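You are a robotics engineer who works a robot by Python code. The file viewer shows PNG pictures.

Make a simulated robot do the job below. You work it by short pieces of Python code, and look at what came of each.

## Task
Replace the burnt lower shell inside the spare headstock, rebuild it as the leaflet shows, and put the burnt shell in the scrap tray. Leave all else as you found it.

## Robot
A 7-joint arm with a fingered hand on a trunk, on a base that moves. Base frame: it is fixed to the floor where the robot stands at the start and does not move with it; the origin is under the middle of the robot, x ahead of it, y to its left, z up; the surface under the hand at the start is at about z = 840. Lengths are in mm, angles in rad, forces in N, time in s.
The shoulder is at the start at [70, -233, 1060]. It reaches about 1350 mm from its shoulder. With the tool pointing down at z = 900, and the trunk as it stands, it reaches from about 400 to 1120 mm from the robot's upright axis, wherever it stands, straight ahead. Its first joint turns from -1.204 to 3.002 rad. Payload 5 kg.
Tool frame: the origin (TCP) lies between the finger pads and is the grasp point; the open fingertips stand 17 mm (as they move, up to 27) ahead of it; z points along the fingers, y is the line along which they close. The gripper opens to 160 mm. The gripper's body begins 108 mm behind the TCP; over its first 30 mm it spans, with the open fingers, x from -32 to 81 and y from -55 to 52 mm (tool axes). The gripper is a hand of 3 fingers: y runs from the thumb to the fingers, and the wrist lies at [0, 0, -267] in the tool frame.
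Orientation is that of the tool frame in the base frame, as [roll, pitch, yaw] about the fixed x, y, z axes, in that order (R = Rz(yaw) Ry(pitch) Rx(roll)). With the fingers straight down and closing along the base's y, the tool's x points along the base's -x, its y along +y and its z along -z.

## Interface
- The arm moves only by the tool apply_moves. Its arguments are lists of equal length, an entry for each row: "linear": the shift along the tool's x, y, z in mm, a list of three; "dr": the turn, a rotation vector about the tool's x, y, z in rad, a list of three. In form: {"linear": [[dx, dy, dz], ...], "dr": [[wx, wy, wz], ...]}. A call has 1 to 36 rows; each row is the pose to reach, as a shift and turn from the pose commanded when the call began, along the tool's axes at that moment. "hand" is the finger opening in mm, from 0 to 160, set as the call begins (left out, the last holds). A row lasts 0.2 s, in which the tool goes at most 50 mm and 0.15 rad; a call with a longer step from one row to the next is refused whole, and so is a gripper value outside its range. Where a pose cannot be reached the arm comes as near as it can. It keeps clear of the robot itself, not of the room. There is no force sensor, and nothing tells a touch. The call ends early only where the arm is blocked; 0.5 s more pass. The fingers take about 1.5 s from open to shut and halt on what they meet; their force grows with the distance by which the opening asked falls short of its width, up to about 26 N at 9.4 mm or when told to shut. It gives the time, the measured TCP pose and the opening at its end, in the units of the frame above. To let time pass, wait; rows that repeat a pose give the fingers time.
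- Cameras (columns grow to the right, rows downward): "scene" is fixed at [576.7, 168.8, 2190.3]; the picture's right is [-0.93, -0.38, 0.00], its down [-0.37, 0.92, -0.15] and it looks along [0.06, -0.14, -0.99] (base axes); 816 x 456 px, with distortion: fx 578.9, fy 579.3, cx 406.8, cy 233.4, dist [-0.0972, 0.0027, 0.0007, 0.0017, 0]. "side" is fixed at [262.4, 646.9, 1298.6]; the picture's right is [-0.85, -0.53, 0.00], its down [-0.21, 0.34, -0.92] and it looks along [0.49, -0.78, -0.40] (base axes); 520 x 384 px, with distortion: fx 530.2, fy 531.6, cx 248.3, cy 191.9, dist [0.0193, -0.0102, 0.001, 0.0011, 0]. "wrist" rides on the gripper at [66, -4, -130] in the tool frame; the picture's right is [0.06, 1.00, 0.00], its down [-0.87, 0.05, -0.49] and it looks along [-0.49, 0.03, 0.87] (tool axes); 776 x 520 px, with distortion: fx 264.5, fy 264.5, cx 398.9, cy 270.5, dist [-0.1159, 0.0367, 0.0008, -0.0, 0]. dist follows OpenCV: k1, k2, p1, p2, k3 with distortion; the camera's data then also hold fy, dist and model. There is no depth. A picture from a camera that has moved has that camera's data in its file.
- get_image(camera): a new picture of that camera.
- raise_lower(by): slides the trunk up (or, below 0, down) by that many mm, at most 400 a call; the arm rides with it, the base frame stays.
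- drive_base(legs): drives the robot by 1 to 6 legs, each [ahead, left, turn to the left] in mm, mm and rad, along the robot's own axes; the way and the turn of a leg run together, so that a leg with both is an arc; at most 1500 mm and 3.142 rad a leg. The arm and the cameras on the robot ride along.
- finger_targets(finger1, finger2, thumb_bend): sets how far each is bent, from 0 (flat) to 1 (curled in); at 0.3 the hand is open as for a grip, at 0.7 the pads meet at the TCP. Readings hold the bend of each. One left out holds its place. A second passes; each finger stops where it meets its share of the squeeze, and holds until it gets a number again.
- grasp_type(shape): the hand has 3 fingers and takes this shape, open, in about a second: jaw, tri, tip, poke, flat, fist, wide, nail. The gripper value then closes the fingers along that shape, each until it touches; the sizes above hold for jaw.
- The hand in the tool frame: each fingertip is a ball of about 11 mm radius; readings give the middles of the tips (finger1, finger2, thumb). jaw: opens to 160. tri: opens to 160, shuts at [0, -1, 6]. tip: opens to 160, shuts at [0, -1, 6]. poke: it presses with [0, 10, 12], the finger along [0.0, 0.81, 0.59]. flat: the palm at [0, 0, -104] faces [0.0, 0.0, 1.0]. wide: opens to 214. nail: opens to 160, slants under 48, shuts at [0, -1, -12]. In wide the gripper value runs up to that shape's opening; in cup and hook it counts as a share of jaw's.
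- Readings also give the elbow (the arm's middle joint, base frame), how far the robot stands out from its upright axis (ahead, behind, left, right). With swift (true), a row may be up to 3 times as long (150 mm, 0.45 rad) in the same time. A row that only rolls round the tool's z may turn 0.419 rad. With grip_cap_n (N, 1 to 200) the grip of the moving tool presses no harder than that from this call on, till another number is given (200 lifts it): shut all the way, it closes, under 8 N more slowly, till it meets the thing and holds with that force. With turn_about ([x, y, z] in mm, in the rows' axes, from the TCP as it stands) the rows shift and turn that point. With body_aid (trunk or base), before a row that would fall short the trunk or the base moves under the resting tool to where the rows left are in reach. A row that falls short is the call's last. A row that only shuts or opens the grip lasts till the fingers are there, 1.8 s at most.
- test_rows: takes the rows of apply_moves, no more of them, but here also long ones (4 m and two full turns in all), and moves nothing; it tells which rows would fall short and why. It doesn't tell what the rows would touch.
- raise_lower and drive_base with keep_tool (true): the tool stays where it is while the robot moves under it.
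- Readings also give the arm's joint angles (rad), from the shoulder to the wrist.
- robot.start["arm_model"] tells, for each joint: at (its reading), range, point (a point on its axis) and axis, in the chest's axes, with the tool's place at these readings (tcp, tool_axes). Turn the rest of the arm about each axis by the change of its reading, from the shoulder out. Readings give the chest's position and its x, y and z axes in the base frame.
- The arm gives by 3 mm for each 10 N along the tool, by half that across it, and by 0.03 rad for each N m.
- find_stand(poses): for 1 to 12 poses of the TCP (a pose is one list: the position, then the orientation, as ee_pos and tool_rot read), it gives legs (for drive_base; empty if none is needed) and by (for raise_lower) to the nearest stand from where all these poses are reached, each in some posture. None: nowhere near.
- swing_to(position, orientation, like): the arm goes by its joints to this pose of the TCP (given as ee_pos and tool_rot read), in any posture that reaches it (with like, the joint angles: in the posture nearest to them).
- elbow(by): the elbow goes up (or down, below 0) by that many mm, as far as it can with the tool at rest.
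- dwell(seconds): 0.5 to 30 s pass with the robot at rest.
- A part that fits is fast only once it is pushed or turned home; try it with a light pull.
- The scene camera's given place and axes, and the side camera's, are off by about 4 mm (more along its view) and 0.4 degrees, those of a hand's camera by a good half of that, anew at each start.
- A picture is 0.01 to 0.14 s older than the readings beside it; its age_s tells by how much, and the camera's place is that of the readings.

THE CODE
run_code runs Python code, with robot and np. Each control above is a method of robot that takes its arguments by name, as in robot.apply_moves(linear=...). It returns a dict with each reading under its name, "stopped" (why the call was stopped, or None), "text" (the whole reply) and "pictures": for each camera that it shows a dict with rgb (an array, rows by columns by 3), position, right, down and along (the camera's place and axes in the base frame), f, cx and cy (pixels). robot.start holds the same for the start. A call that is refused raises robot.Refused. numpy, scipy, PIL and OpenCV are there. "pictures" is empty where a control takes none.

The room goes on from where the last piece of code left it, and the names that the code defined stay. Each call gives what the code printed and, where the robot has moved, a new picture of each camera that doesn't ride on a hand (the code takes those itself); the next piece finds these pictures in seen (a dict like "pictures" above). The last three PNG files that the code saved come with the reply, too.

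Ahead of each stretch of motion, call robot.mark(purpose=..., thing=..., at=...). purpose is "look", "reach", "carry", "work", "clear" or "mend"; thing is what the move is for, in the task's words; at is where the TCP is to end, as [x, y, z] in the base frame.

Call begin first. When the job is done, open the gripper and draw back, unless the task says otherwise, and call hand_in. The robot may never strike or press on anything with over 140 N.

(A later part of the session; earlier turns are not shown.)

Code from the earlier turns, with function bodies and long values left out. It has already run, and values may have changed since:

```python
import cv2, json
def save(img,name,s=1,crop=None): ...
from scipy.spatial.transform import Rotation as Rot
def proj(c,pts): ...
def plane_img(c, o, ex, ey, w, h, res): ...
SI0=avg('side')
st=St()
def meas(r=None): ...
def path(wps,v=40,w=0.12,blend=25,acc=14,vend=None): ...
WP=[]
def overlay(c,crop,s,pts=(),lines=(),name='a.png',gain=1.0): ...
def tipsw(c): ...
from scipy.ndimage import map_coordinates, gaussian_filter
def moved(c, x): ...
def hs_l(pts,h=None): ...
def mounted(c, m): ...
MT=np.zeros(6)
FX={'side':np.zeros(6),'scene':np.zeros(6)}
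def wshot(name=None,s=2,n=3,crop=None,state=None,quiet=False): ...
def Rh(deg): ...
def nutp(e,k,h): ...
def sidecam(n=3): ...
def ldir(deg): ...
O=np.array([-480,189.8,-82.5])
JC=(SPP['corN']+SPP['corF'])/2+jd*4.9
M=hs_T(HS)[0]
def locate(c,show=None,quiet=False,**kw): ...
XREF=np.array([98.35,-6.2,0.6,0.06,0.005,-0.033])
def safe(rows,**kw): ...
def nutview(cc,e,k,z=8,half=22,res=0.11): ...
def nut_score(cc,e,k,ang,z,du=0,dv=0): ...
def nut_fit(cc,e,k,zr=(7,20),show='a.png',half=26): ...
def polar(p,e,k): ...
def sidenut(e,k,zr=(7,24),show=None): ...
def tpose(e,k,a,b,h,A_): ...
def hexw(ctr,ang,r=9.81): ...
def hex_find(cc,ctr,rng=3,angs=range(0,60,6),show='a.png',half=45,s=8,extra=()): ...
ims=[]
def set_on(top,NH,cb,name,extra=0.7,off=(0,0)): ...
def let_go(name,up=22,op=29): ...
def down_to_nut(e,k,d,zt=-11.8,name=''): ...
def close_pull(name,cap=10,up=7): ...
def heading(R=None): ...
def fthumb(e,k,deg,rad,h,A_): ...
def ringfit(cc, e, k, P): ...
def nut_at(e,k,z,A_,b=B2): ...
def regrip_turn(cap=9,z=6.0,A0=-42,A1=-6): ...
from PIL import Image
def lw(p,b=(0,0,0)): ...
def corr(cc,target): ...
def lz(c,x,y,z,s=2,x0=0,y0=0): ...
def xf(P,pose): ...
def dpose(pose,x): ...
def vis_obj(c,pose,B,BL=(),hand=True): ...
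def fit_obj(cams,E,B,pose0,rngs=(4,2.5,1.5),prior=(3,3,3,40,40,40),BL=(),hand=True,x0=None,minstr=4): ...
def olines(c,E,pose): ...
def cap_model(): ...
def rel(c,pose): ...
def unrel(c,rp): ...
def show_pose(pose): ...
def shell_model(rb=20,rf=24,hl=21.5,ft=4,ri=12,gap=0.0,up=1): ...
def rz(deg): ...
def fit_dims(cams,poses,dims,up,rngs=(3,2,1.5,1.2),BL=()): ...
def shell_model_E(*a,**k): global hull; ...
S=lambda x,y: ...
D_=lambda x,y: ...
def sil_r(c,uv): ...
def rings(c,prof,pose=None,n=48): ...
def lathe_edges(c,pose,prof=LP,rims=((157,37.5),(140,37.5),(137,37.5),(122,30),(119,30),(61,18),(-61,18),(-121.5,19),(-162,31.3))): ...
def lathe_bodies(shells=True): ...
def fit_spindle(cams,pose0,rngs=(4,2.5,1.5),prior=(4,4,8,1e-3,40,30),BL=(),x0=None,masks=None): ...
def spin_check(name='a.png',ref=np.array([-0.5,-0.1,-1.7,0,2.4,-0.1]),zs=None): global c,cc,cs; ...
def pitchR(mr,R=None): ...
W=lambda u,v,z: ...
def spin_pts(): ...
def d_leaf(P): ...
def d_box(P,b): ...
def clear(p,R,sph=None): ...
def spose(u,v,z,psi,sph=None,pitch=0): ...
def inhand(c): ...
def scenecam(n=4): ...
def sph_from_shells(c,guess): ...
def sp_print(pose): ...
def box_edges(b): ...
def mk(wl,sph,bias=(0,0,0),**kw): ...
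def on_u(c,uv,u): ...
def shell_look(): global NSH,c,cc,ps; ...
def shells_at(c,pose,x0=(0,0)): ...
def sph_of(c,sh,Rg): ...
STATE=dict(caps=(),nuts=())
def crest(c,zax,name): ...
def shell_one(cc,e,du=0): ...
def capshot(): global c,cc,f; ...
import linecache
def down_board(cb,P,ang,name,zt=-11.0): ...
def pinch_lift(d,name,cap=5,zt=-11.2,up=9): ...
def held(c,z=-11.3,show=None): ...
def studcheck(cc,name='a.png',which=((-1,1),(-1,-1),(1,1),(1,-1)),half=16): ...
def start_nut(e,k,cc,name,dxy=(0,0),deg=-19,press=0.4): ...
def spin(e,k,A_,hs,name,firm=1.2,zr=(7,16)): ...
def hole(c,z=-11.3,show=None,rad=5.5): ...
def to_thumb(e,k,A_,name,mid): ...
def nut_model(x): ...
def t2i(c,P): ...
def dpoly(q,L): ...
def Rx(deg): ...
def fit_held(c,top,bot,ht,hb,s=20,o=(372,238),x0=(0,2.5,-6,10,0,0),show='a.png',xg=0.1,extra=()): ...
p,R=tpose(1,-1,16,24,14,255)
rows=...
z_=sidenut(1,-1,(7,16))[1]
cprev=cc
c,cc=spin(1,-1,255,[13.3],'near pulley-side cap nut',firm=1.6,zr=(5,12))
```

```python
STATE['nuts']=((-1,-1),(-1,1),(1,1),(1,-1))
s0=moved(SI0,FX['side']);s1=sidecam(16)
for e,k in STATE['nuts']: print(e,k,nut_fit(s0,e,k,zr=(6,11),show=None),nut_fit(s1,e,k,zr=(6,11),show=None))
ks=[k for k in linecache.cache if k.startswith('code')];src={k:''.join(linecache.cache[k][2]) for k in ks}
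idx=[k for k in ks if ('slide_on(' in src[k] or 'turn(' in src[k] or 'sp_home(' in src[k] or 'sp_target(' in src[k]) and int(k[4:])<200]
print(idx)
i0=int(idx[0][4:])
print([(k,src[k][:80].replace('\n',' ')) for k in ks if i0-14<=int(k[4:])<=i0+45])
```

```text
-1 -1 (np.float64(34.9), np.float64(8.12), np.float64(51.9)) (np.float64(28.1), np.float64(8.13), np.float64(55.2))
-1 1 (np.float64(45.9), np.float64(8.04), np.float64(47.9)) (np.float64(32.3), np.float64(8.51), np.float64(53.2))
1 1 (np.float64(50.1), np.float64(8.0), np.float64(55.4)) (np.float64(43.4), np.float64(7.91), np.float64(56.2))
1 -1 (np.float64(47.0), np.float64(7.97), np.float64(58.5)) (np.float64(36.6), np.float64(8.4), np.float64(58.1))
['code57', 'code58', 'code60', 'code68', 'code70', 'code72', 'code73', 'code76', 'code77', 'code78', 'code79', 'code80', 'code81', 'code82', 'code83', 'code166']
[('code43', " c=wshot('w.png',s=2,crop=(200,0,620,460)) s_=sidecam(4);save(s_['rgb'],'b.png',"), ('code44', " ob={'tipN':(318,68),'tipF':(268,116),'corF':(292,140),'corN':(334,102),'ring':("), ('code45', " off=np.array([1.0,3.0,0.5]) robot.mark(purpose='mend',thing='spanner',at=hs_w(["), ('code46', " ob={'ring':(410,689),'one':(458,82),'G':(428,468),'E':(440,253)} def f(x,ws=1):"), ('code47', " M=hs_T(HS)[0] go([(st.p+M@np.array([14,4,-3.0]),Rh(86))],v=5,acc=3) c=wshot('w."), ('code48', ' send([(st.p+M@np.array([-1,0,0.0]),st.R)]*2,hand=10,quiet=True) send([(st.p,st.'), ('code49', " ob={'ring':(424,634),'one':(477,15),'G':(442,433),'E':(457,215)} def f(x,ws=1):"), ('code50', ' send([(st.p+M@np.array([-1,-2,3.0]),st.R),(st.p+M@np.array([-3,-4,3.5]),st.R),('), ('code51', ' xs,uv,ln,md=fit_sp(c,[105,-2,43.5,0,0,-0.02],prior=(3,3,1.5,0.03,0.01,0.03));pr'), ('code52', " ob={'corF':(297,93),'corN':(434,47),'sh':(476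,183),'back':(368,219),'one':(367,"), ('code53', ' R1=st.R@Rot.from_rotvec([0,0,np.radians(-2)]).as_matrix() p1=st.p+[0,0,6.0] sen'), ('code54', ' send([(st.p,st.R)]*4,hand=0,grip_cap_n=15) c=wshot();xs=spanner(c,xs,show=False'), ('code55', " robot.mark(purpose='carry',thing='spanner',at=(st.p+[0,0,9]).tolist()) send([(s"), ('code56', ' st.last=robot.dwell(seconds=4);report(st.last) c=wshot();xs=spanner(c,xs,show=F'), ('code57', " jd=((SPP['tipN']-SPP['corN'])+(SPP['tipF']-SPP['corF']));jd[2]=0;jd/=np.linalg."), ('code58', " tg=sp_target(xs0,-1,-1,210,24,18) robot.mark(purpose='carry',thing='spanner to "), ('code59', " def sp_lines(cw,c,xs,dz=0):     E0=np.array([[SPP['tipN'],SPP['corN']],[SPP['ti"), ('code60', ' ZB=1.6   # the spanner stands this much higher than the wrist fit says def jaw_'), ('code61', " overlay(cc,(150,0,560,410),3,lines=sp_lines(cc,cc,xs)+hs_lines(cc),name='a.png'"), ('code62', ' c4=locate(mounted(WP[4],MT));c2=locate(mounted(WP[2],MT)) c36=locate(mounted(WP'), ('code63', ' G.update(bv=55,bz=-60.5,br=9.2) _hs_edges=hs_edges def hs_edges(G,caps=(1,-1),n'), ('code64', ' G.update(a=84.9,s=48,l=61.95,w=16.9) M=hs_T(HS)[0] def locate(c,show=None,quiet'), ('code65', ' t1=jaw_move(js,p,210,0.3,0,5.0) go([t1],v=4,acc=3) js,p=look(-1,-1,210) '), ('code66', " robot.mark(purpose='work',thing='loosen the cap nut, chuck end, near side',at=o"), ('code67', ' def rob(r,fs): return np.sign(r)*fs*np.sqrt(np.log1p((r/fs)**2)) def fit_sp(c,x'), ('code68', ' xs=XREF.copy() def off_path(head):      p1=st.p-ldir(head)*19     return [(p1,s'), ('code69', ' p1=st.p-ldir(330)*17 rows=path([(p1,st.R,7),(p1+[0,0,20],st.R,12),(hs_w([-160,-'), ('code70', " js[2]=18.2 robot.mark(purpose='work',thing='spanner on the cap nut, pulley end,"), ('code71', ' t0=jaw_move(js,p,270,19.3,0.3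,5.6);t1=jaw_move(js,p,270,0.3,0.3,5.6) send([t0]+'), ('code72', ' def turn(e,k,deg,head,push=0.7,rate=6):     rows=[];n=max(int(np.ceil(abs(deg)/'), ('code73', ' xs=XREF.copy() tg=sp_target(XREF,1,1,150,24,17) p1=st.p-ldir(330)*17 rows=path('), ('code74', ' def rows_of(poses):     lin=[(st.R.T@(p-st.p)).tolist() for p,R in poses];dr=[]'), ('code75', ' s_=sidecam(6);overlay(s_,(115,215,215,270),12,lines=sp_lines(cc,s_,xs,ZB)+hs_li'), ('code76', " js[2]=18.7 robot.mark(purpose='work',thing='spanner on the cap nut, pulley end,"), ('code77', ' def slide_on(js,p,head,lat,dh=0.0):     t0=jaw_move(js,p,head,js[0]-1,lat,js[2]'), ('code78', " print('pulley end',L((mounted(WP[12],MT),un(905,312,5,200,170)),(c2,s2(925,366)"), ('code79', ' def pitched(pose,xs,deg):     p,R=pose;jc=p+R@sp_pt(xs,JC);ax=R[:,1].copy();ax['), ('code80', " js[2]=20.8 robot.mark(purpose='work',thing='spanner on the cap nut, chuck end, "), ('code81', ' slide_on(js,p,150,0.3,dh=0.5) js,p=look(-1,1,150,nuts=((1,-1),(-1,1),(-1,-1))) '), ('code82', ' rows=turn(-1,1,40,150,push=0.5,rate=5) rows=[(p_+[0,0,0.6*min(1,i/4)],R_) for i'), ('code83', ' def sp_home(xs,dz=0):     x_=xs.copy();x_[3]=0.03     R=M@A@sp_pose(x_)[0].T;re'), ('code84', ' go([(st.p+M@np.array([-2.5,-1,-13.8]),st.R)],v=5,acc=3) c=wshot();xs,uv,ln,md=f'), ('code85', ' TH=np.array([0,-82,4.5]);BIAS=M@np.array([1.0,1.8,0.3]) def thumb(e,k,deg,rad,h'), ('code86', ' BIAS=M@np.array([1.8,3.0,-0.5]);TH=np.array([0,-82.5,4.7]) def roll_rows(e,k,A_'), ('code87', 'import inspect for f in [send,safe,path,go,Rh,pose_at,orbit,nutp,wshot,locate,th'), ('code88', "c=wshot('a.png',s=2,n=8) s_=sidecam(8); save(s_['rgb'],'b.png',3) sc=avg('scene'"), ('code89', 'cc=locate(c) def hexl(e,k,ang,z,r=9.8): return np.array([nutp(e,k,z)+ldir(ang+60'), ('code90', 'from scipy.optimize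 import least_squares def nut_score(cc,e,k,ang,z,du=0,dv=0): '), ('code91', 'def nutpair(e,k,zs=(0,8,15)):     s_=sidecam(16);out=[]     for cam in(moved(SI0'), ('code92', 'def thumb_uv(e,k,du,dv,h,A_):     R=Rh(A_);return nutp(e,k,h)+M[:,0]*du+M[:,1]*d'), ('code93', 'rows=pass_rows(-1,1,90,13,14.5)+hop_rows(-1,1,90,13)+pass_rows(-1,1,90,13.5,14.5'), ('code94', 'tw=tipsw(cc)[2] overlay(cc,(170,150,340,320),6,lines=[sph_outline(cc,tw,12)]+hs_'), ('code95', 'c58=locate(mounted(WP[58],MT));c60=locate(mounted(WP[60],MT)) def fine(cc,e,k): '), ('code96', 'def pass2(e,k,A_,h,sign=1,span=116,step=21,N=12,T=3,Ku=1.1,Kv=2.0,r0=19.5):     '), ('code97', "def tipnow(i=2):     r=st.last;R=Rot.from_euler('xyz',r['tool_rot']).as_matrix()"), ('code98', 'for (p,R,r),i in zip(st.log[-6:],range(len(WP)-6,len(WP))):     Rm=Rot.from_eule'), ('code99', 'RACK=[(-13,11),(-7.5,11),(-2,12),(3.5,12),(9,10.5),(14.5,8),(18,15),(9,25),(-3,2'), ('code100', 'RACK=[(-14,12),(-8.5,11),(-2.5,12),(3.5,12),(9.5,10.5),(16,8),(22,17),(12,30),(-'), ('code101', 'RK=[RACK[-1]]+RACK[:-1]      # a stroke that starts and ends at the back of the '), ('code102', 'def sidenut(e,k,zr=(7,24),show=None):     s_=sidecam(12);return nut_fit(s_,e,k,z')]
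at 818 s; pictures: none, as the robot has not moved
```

```python
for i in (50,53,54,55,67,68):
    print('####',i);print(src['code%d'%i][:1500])
for j,(p_,R_,r_) in enumerate(st.log[:75]):
    if j>28:
        pe,Re=meas(r_);print(j,r_['t'],np.round(hs_l(p_)),round(heading(R_)),'err',np.round(M.T@(pe-p_),1),np.round(Rot.from_matrix(Re@R_.T).as_rotvec()*1000),r_['opening'])
```

```text
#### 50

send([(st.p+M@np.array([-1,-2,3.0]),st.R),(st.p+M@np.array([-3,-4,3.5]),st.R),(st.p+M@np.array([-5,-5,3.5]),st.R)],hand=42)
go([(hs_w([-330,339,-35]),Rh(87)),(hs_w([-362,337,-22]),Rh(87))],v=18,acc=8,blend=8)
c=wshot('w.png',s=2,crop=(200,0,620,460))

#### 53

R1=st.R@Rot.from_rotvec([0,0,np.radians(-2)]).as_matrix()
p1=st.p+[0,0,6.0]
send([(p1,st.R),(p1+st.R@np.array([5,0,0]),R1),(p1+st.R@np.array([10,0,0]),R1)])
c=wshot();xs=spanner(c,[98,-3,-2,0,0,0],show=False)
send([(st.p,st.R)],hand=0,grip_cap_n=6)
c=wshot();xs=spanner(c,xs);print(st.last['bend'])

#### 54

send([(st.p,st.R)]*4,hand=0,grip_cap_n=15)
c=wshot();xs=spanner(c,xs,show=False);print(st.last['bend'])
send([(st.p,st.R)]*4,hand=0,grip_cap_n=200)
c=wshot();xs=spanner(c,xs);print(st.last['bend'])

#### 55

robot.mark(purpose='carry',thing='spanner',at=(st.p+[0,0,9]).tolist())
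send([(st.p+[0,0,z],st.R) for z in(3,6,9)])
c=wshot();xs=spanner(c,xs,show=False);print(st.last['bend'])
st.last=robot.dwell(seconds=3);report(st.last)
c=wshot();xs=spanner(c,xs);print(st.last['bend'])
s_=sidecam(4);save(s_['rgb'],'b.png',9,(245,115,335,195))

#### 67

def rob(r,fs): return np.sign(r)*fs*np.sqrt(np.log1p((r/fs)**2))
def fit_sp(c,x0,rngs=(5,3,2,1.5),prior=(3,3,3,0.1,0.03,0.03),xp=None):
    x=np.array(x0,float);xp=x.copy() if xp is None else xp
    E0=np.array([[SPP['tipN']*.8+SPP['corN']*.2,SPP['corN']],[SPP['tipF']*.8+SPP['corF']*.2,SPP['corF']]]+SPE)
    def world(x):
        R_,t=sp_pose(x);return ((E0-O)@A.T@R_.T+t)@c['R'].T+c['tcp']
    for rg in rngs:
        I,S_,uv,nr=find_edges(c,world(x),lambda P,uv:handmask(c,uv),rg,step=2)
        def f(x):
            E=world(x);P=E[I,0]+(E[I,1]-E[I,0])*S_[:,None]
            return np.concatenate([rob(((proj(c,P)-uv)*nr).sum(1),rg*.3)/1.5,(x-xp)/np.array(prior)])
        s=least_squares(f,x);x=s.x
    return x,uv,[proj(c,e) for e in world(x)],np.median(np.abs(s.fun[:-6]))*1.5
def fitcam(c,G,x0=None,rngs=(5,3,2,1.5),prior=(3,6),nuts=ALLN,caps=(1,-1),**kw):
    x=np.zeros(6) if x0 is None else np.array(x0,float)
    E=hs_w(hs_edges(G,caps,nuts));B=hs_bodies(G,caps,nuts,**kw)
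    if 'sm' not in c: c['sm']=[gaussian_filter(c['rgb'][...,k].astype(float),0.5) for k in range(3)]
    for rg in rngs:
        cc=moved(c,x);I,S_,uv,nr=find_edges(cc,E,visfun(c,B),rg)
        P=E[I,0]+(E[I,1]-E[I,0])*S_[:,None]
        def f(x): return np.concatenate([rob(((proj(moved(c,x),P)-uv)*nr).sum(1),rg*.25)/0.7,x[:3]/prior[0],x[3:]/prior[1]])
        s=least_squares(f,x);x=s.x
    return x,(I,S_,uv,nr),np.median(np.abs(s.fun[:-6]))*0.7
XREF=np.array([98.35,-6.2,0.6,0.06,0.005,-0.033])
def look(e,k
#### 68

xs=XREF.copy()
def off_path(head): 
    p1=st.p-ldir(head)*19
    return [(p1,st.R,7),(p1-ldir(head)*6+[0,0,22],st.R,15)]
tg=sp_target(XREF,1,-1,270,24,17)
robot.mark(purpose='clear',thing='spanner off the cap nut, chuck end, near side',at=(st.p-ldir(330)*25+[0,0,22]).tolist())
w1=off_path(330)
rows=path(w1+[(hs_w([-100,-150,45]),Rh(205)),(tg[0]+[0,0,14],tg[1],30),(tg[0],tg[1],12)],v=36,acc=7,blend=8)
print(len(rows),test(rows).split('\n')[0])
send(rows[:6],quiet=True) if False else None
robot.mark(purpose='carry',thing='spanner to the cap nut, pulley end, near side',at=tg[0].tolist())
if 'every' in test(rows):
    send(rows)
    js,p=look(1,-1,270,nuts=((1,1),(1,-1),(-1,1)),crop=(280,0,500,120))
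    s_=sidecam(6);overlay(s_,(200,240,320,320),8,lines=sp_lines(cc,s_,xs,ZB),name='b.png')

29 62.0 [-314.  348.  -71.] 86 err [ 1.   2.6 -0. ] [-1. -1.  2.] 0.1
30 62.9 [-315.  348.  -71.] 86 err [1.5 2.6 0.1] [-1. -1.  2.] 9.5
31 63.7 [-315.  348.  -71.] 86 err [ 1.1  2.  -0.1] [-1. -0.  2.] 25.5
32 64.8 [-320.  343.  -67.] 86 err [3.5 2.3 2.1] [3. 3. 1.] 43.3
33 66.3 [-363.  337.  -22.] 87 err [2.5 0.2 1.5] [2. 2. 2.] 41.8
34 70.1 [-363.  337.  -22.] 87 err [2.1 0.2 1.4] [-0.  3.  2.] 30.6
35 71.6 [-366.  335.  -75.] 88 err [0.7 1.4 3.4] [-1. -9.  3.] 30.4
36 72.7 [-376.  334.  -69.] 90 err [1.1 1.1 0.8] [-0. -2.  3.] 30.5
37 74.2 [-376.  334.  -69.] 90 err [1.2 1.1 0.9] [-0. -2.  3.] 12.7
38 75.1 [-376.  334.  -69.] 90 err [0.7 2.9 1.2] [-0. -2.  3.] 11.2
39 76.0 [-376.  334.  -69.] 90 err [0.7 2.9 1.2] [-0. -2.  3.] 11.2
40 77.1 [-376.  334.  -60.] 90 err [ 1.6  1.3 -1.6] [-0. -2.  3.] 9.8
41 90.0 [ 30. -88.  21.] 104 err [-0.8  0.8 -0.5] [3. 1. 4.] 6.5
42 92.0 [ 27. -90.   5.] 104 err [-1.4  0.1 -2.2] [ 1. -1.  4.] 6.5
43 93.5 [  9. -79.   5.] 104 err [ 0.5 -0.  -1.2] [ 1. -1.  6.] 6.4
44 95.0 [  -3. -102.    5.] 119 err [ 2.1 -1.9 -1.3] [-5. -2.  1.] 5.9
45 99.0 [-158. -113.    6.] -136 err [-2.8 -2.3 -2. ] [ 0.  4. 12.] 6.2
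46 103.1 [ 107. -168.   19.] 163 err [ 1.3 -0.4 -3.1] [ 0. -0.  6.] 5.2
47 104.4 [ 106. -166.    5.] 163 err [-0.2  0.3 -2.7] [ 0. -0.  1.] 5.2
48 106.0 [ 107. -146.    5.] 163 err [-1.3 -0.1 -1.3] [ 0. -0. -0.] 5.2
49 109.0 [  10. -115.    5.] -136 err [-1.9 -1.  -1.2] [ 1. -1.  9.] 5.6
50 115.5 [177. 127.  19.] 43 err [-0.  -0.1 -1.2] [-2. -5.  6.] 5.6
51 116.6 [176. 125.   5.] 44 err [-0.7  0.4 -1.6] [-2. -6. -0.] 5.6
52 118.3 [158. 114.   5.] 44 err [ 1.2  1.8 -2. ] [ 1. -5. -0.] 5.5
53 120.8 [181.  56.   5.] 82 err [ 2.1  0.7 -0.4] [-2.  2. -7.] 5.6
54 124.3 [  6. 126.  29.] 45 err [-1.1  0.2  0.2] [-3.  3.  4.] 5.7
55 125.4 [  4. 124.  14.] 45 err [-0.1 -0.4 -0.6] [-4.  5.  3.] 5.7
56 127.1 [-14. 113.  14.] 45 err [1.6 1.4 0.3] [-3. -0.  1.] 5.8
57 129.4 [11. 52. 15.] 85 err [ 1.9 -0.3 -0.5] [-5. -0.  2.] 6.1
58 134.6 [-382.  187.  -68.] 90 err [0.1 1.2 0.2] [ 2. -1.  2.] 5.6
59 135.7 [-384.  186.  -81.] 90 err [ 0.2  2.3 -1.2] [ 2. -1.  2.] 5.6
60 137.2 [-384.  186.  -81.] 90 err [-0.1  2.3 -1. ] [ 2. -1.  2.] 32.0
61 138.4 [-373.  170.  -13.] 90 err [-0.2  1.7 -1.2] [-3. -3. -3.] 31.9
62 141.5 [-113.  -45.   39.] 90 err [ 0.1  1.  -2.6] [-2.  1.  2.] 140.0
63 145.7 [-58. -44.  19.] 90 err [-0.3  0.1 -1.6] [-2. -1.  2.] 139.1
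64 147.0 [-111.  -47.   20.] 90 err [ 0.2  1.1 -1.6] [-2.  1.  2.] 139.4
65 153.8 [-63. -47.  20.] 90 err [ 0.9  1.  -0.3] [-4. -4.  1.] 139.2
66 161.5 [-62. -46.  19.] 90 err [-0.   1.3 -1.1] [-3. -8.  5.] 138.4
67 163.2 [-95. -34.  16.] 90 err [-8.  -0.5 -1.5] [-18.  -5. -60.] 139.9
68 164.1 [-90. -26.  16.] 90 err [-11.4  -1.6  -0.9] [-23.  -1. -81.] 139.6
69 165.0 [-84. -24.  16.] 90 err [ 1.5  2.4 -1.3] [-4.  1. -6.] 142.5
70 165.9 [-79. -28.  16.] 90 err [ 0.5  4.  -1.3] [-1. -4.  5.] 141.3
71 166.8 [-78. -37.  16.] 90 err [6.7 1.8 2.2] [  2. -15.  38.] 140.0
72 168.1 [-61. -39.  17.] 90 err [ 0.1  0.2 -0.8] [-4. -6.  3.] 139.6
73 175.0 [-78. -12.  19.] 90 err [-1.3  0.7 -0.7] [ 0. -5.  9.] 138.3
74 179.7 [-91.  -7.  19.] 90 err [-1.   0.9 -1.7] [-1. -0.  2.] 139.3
at 818 s; pictures: none, as the robot has not moved
```

```python
from scipy.optimize import minimize
def ring_fit(cc,P,rad,rng=1.5):
    nut_score(cc,1,1,0,8) if 'gm' not in cc else None
    ts=np.arange(0,360,10);E=np.array([ldir(t) for t in ts])
    def f(x):
        Q=P+M[:,0]*x[0]+M[:,1]*x[1]+E*rad;uv=proj(cc,Q);n=proj(cc,Q+0.1*E)-uv;n/=np.linalg.norm(n,axis=1)[:,None]
        g=np.linalg.norm([map_coordinates(cc['gx'][j],[uv[:,1],uv[:,0]],order=1)*n[:,0]+map_coordinates(cc['gy'][j],[uv[:,1],uv[:,0]],order=1)*n[:,1] for j in range(3)],axis=0)
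        return -np.mean(np.sqrt(g))
    g=np.arange(-rng,rng+.01,.25);b=min((f([u,v]),u,v) for u in g for v in g)
    r=minimize(f,b[1:],method='Nelder-Mead');return P+M[:,0]*r.x[0]+M[:,1]*r.x[1],-r.fun
def protr(i,e,k,cc=None,rad=3.9):
    cc=cc or locate(mounted(WP[i],MT),quiet=True)
    P,a,s_=hex_find(cc,nutp(e,k,8),rng=1,show=None)
    Q,s2_=ring_fit(cc,P+[0,0,7],rad)
    o=np.array(cc['position']);hd=(P-o);tn=hd[:2]/(-hd[2]-7);off=(Q-P)[:2]
    dz=off@tn/(tn@tn)
    x,y=proj(cc,[P+[0,0,3]])[0];cr=(int(x-22),int(y-22),int(x)+22,int(y)+22)
    overlay(cc,cr,9,lines=[proj(cc,hexw(P,a+30)),proj(cc,np.array([Q+ldir(t)*rad for t in range(0,361,15)]))],name='t.png',gain=1.0)
    print(i,(e,k),'angle',round(a,1),'protrusion',round(7+dz,2),'cross',round(np.cross(tn/np.linalg.norm(tn),off),2),'tan',round(np.linalg.norm(tn),2),round(s_),round(s2_,1))
    return np.array(Image.open('t.png'))[:396,:396]
for i in range(246,282):
    if i<len(WP): print(i,np.round(hs_l(WP[i]['tcp'])),round(heading(WP[i]['R'])),end=' | ')
print()
ims=[protr(i,-1,1) for i in(248,249,250,251)]
ims2=[protr(i,1,1) for i in(273,274,275,276)]
save(np.vstack([np.hstack(ims),np.hstack(ims2)]),'a.png')
```

```text
246 [-71. -12.  18.] 90 | 247 [-70. -13.  19.] 90 | 248 [-71. -12.  18.] 90 | 249 [-70. -12.  18.] 90 | 250 [-72. -12.  17.] 90 | 251 [-70. -12.  19.] 90 | 252 [-396.   85.  -59.] 59 | 253 [-398.   84.  -77.] 39 | 254 [-396.   89.  -75.] 59 | 255 [-396.   85.  -76.] 59 | 256 [-395.   85.  -68.] 59 | 257 [ 83. -45.  16.] 33 | 258 [ 82. -45.   8.] 33 | 259 [ 82. -47.   3.] 15 | 260 [-396.   86.  -64.] 60 | 261 [-396.   84.  -79.] 63 | 262 [-396.   83.  -79.] 65 | 263 [-396.   82.  -70.] 65 | 264 [-396.   82.  -70.] 65 | 265 [-396.   83.  -70.] 65 | 266 [84. 47. 24.] -16 | 267 [84. 50. 17.] -16 | 268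 [84. 48. 13.] -16 | 269 [83. 46.  9.] -23 | 270 [100. -13.  17.] 90 | 271 [ 99. -11.  18.] 90 | 272 [ 99. -11.  18.] 90 | 273 [100. -12.  19.] 90 | 274 [ 99. -12.  19.] 90 | 275 [ 99. -11.  18.] 90 | 276 [ 99. -12.  18.] 90 | 277 [53.  2. 17.] -105 | 278 [53.  3. 19.] -105 | 279 [54.  2. 18.] -105 | 280 [53.  2. 18.] -105 | 281 [52.  4. 16.] -105 | 
Traceback (most recent call last):
  File "code303", line 24, in <module>
    ims=[protr(i,-1,1) for i in(248,249,250,251)]
         ~~~~~^^^^^^^^
  File "code303", line 19, in protr
    print(i,(e,k),'angle',round(a,1),'protrusion',round(7+dz,2),'cross',round(np.cross(tn/np.linalg.norm(tn),off),2),'tan',round(np.linalg.norm(tn),2),round(s_),round(s2_,1))
                                                                        ~~~~~^^^^^^^^^^^^^^^^^^^^^^^^^^^^^^^^^^^^^^^
TypeError: type numpy.ndarray doesn't define __round__ method
at 818 s; pictures: t.png
```

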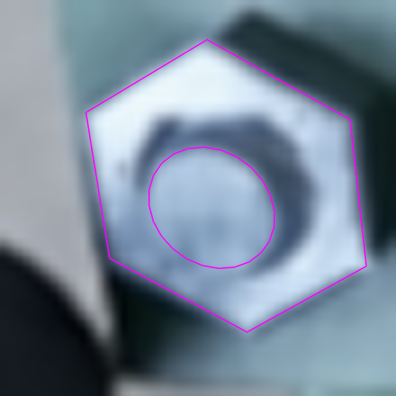

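```python
def protr(i,e,k,cc=None,rad=3.9):
    cc=cc or locate(mounted(WP[i],MT),quiet=True)
    P,a,s_=hex_find(cc,nutp(e,k,8),rng=1,show=None)
    Q,s2_=ring_fit(cc,P+[0,0,7],rad)
    o=np.array(cc['position']);hd=(P-o);tn=hd[:2]/(-hd[2]-7);off=(Q-P)[:2]
    dz=float(off@tn/(tn@tn));cr_=float((tn[0]*off[1]-tn[1]*off[0])/np.linalg.norm(tn))
    x,y=proj(cc,[P+[0,0,3]])[0];cr=(int(x-22),int(y-22),int(x)+22,int(y)+22)
    overlay(cc,cr,9,lines=[proj(cc,hexw(P,a+30)),proj(cc,np.array([Q+ldir(t)*rad for t in range(0,361,15)]))],name='a.png',gain=1.0)
    print(i,(e,k),'angle %.1f protrusion %.2f cross %.2f tan %.2f'%(a,7+dz,cr_,np.linalg.norm(tn)),round(s_),round(s2_,1))
    return np.array(Image.open('a.png'))[:396,:396]
ims=[protr(i,-1,1) for i in(248,249,250,251)]
ims2=[protr(i,1,1) for i in(273,274,275,276)]
ims3=[protr(i,1,-1) for i in(280,281,282)]+[protr(238,-1,-1)]
save(np.vstack([np.hstack(ims),np.hstack(ims2),np.hstack(ims3)]),'a.png')
```

```text
248 (-1, 1) angle 31.1 protrusion 3.26 cross 0.11 tan 0.57 52 6.1
249 (-1, 1) angle 35.6 protrusion 4.54 cross 0.22 tan 0.58 54 5.8
250 (-1, 1) angle 0.2 protrusion 5.71 cross 0.39 tan 0.58 52 6.2
251 (-1, 1) angle 59.6 protrusion 6.18 cross 0.25 tan 0.57 53 6.6
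273 (1, 1) angle 25.4 protrusion 4.70 cross 0.17 tan 0.58 53 5.9
274 (1, 1) angle 31.9 protrusion 6.15 cross 0.43 tan 0.58 50 6.4
275 (1, 1) angle 16.2 protrusion 7.24 cross 0.24 tan 0.57 52 6.3
276 (1, 1) angle 12.3 protrusion 6.98 cross 0.04 tan 0.57 52 6.3
280 (1, -1) angle 23.7 protrusion 6.06 cross -0.22 tan 0.55 43 3.9
281 (1, -1) angle 33.8 protrusion 7.25 cross -0.06 tan 0.55 44 3.9
282 (1, -1) angle 18.3 protrusion 7.27 cross -0.15 tan 0.55 43 4.4
238 (-1, -1) angle 6.5 protrusion 8.05 cross 0.10 tan 0.54 42 4.3
at 818 s; pictures: a.png
```

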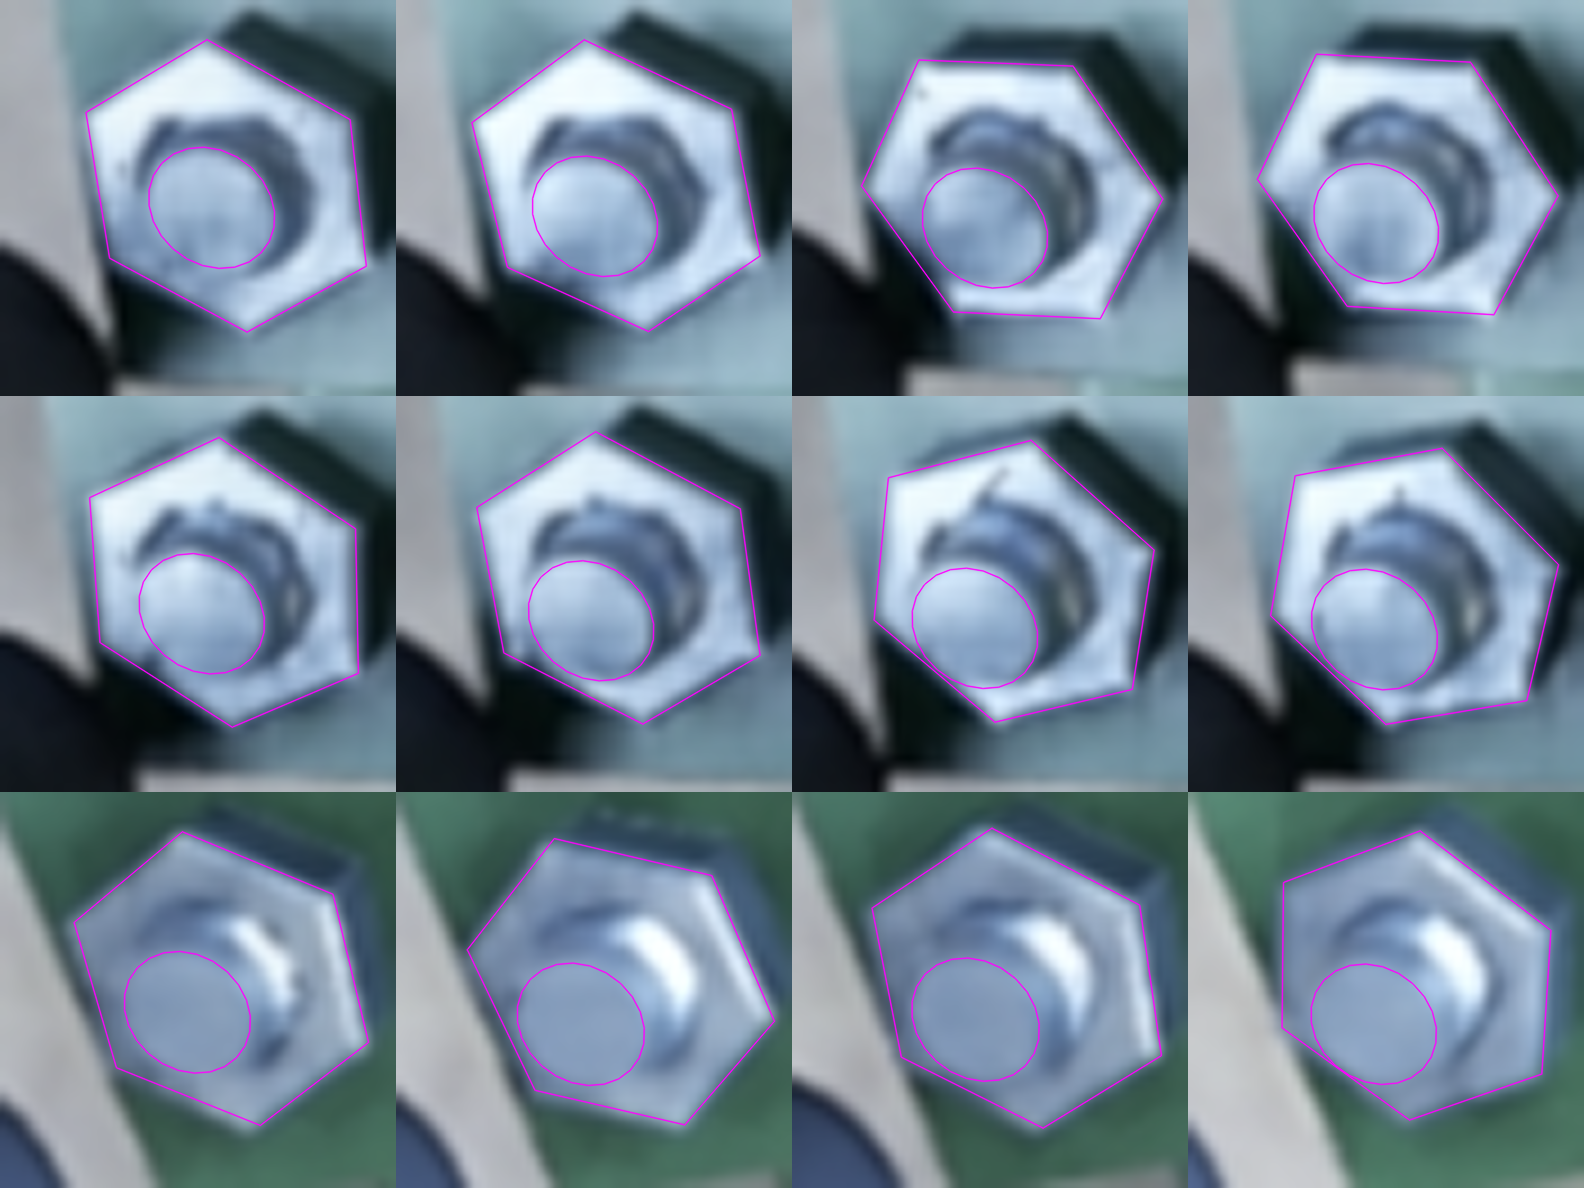

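```python
im=[protr(i,-1,-1) for i in(235,236,237,238)]
c,cc=spin(1,-1,255,[13.3],'near pulley-side cap nut',firm=1.8,zr=(5,12));a1=protr(len(WP)-1,1,-1,cc)
c,cc=spin(1,-1,255,[13.3],'near pulley-side cap nut',firm=1.8,zr=(5,12));a2=protr(len(WP)-1,1,-1,cc)
save(np.vstack([np.hstack(im),np.hstack([ims3[1],ims3[2],a1,a2])]),'a.png')
```

```text
235 (-1, -1) angle 29.3 protrusion 5.81 cross -0.06 tan 0.55 41 3.7
236 (-1, -1) angle 26.7 protrusion 8.34 cross -0.26 tan 0.55 43 4.3
237 (-1, -1) angle 14.1 protrusion 8.08 cross -0.10 tan 0.55 43 4.1
238 (-1, -1) angle 6.5 protrusion 8.05 cross 0.10 tan 0.54 42 4.3
t 820.6 thumb [113.  31.  14.] wrist (np.float64(16.5), np.float64(8.27), np.float64(42.3)) side (np.float64(36.6), np.float64(8.4), np.float64(57.1))
283 (1, -1) angle 17.8 protrusion 7.31 cross -0.27 tan 0.54 43 4.5
t 823.1 thumb [112.5  29.9  10.7] wrist (np.float64(13.2), np.float64(8.35), np.float64(41.9)) side (np.float64(37.9), np.float64(8.32), np.float64(56.9))
284 (1, -1) angle 13.4 protrusion 7.26 cross -0.25 tan 0.54 42 4.5
at 823 s; pictures: scene, side, b.png, a.png
```

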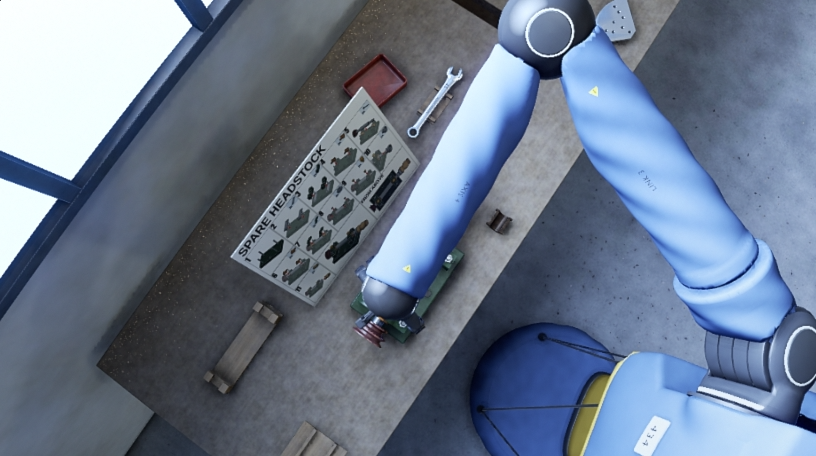

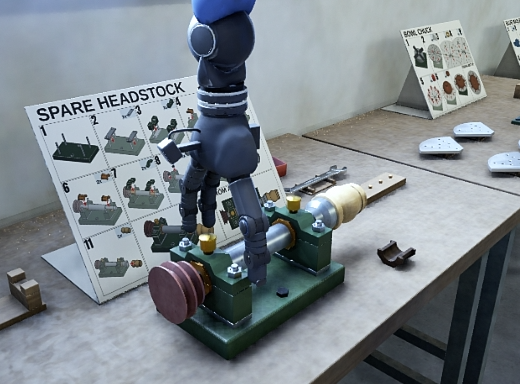

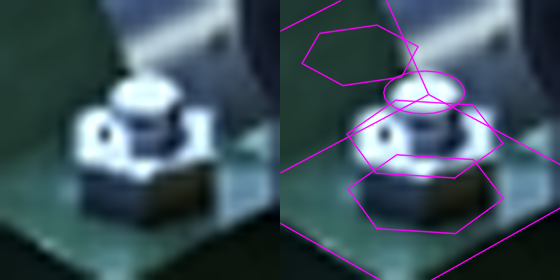

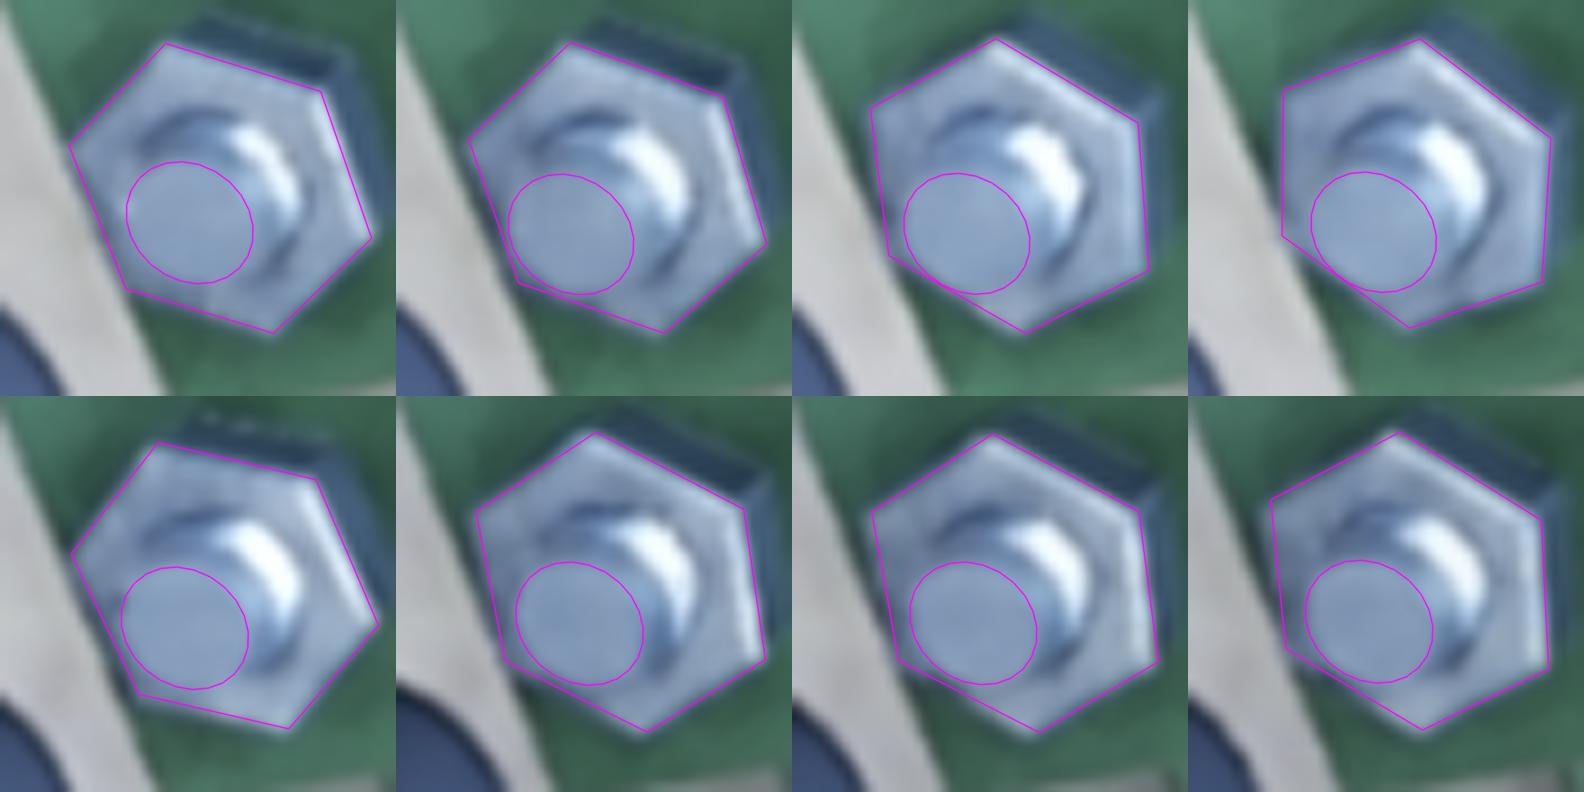

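```python
s1=sidecam(24)
g=lambda im:(255*(im/255.)**(1/1.7)).astype(np.uint8)
def two(cr,s): 
    x0,y0,x1,y1=cr
    return np.hstack([cv2.resize(g(x['rgb'][y0:y1,x0:x1]),None,fx=s,fy=s,interpolation=cv2.INTER_CUBIC) for x in(s0,s1)])
save(two((165,228,260,320),10),'a.png');save(two((248,190,340,275),10),'b.png')
```

```text
at 823 s; pictures: a.png, b.png
```

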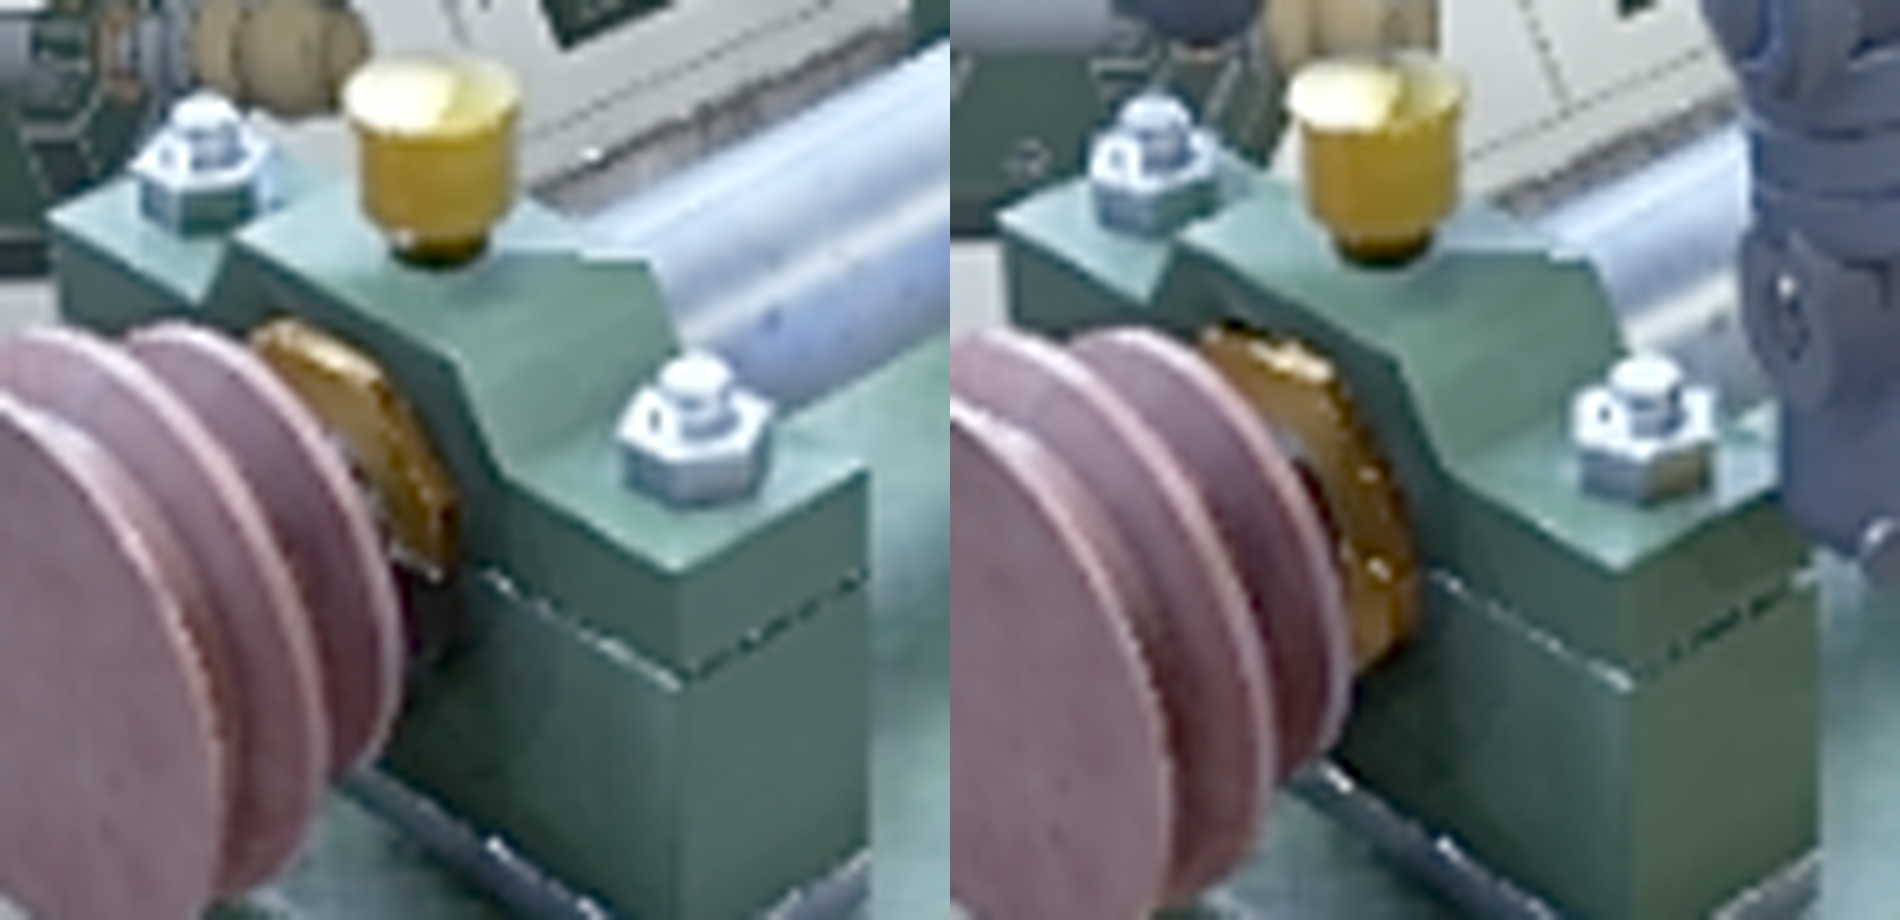

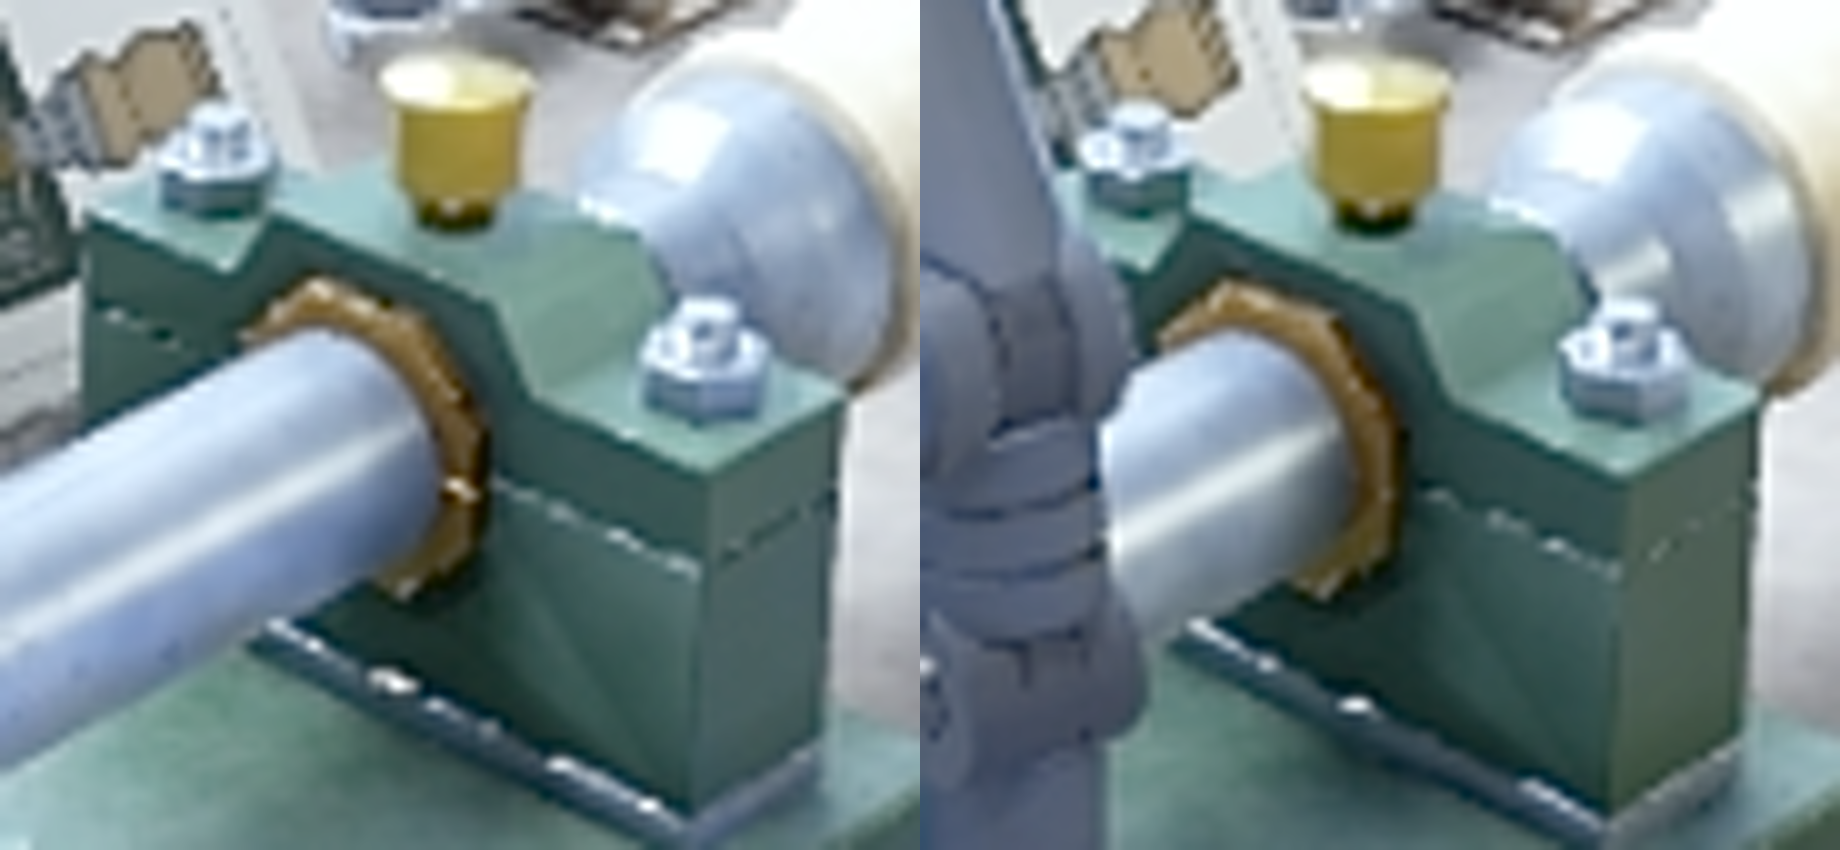

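```python
def strip(cam,e,k,res=0.1):
    o=np.array(cam['position']);ctr=nutp(e,k,0);d=ctr-o;d[2]=0;d/=np.linalg.norm(d);ex=np.cross(d,[0,0,1.])
    return plane_img(cam,ctr-ex*14+[0,0,22],ex,[0,0,-1.],28,34,res).copy()
rowsI=[]
for cam in(s0,s1):
    ims=[]
    for e,k in STATE['nuts']:
        im=g(strip(cam,e,k,0.07))
        for z in(15,8,4,0,-4): cv2.line(im,(0,int((22-z)/0.07)),(30,int((22-z)/0.07)),(255,0,255),1)
        ims.append(im)
    rowsI.append(ims)
save(np.vstack([np.hstack([rowsI[0][0],rowsI[1][0],rowsI[0][1],rowsI[1][1]]),np.hstack([rowsI[0][2],rowsI[1][2],rowsI[0][3],rowsI[1][3]])]),'a.png')
for e,k in STATE['nuts']:
    out=[]
    for cam in(s0,s1):
        im=strip(cam,e,k,0.1).astype(float).mean(2);pr=im[:,70:210].mean(1);gr=np.gradient(pr);i=np.argmin(gr[130:220])+130
        w=np.clip(-gr[i-15:i+16],0,None);out.append(round(22-0.1*(np.arange(i-15,i+16)@w/w.sum()),2))
    print((e,k),'front top edge height start/now',out,round(out[1]-out[0],2))
```

```text
(-1, -1) front top edge height start/now [np.float64(3.48), np.float64(3.62)] 0.14
(-1, 1) front top edge height start/now [np.float64(3.74), np.float64(4.91)] 1.17
(1, 1) front top edge height start/now [np.float64(3.19), np.float64(2.95)] -0.24
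(1, -1) front top edge height start/now [np.float64(2.69), np.float64(3.42)] 0.73
at 823 s; pictures: a.png
```

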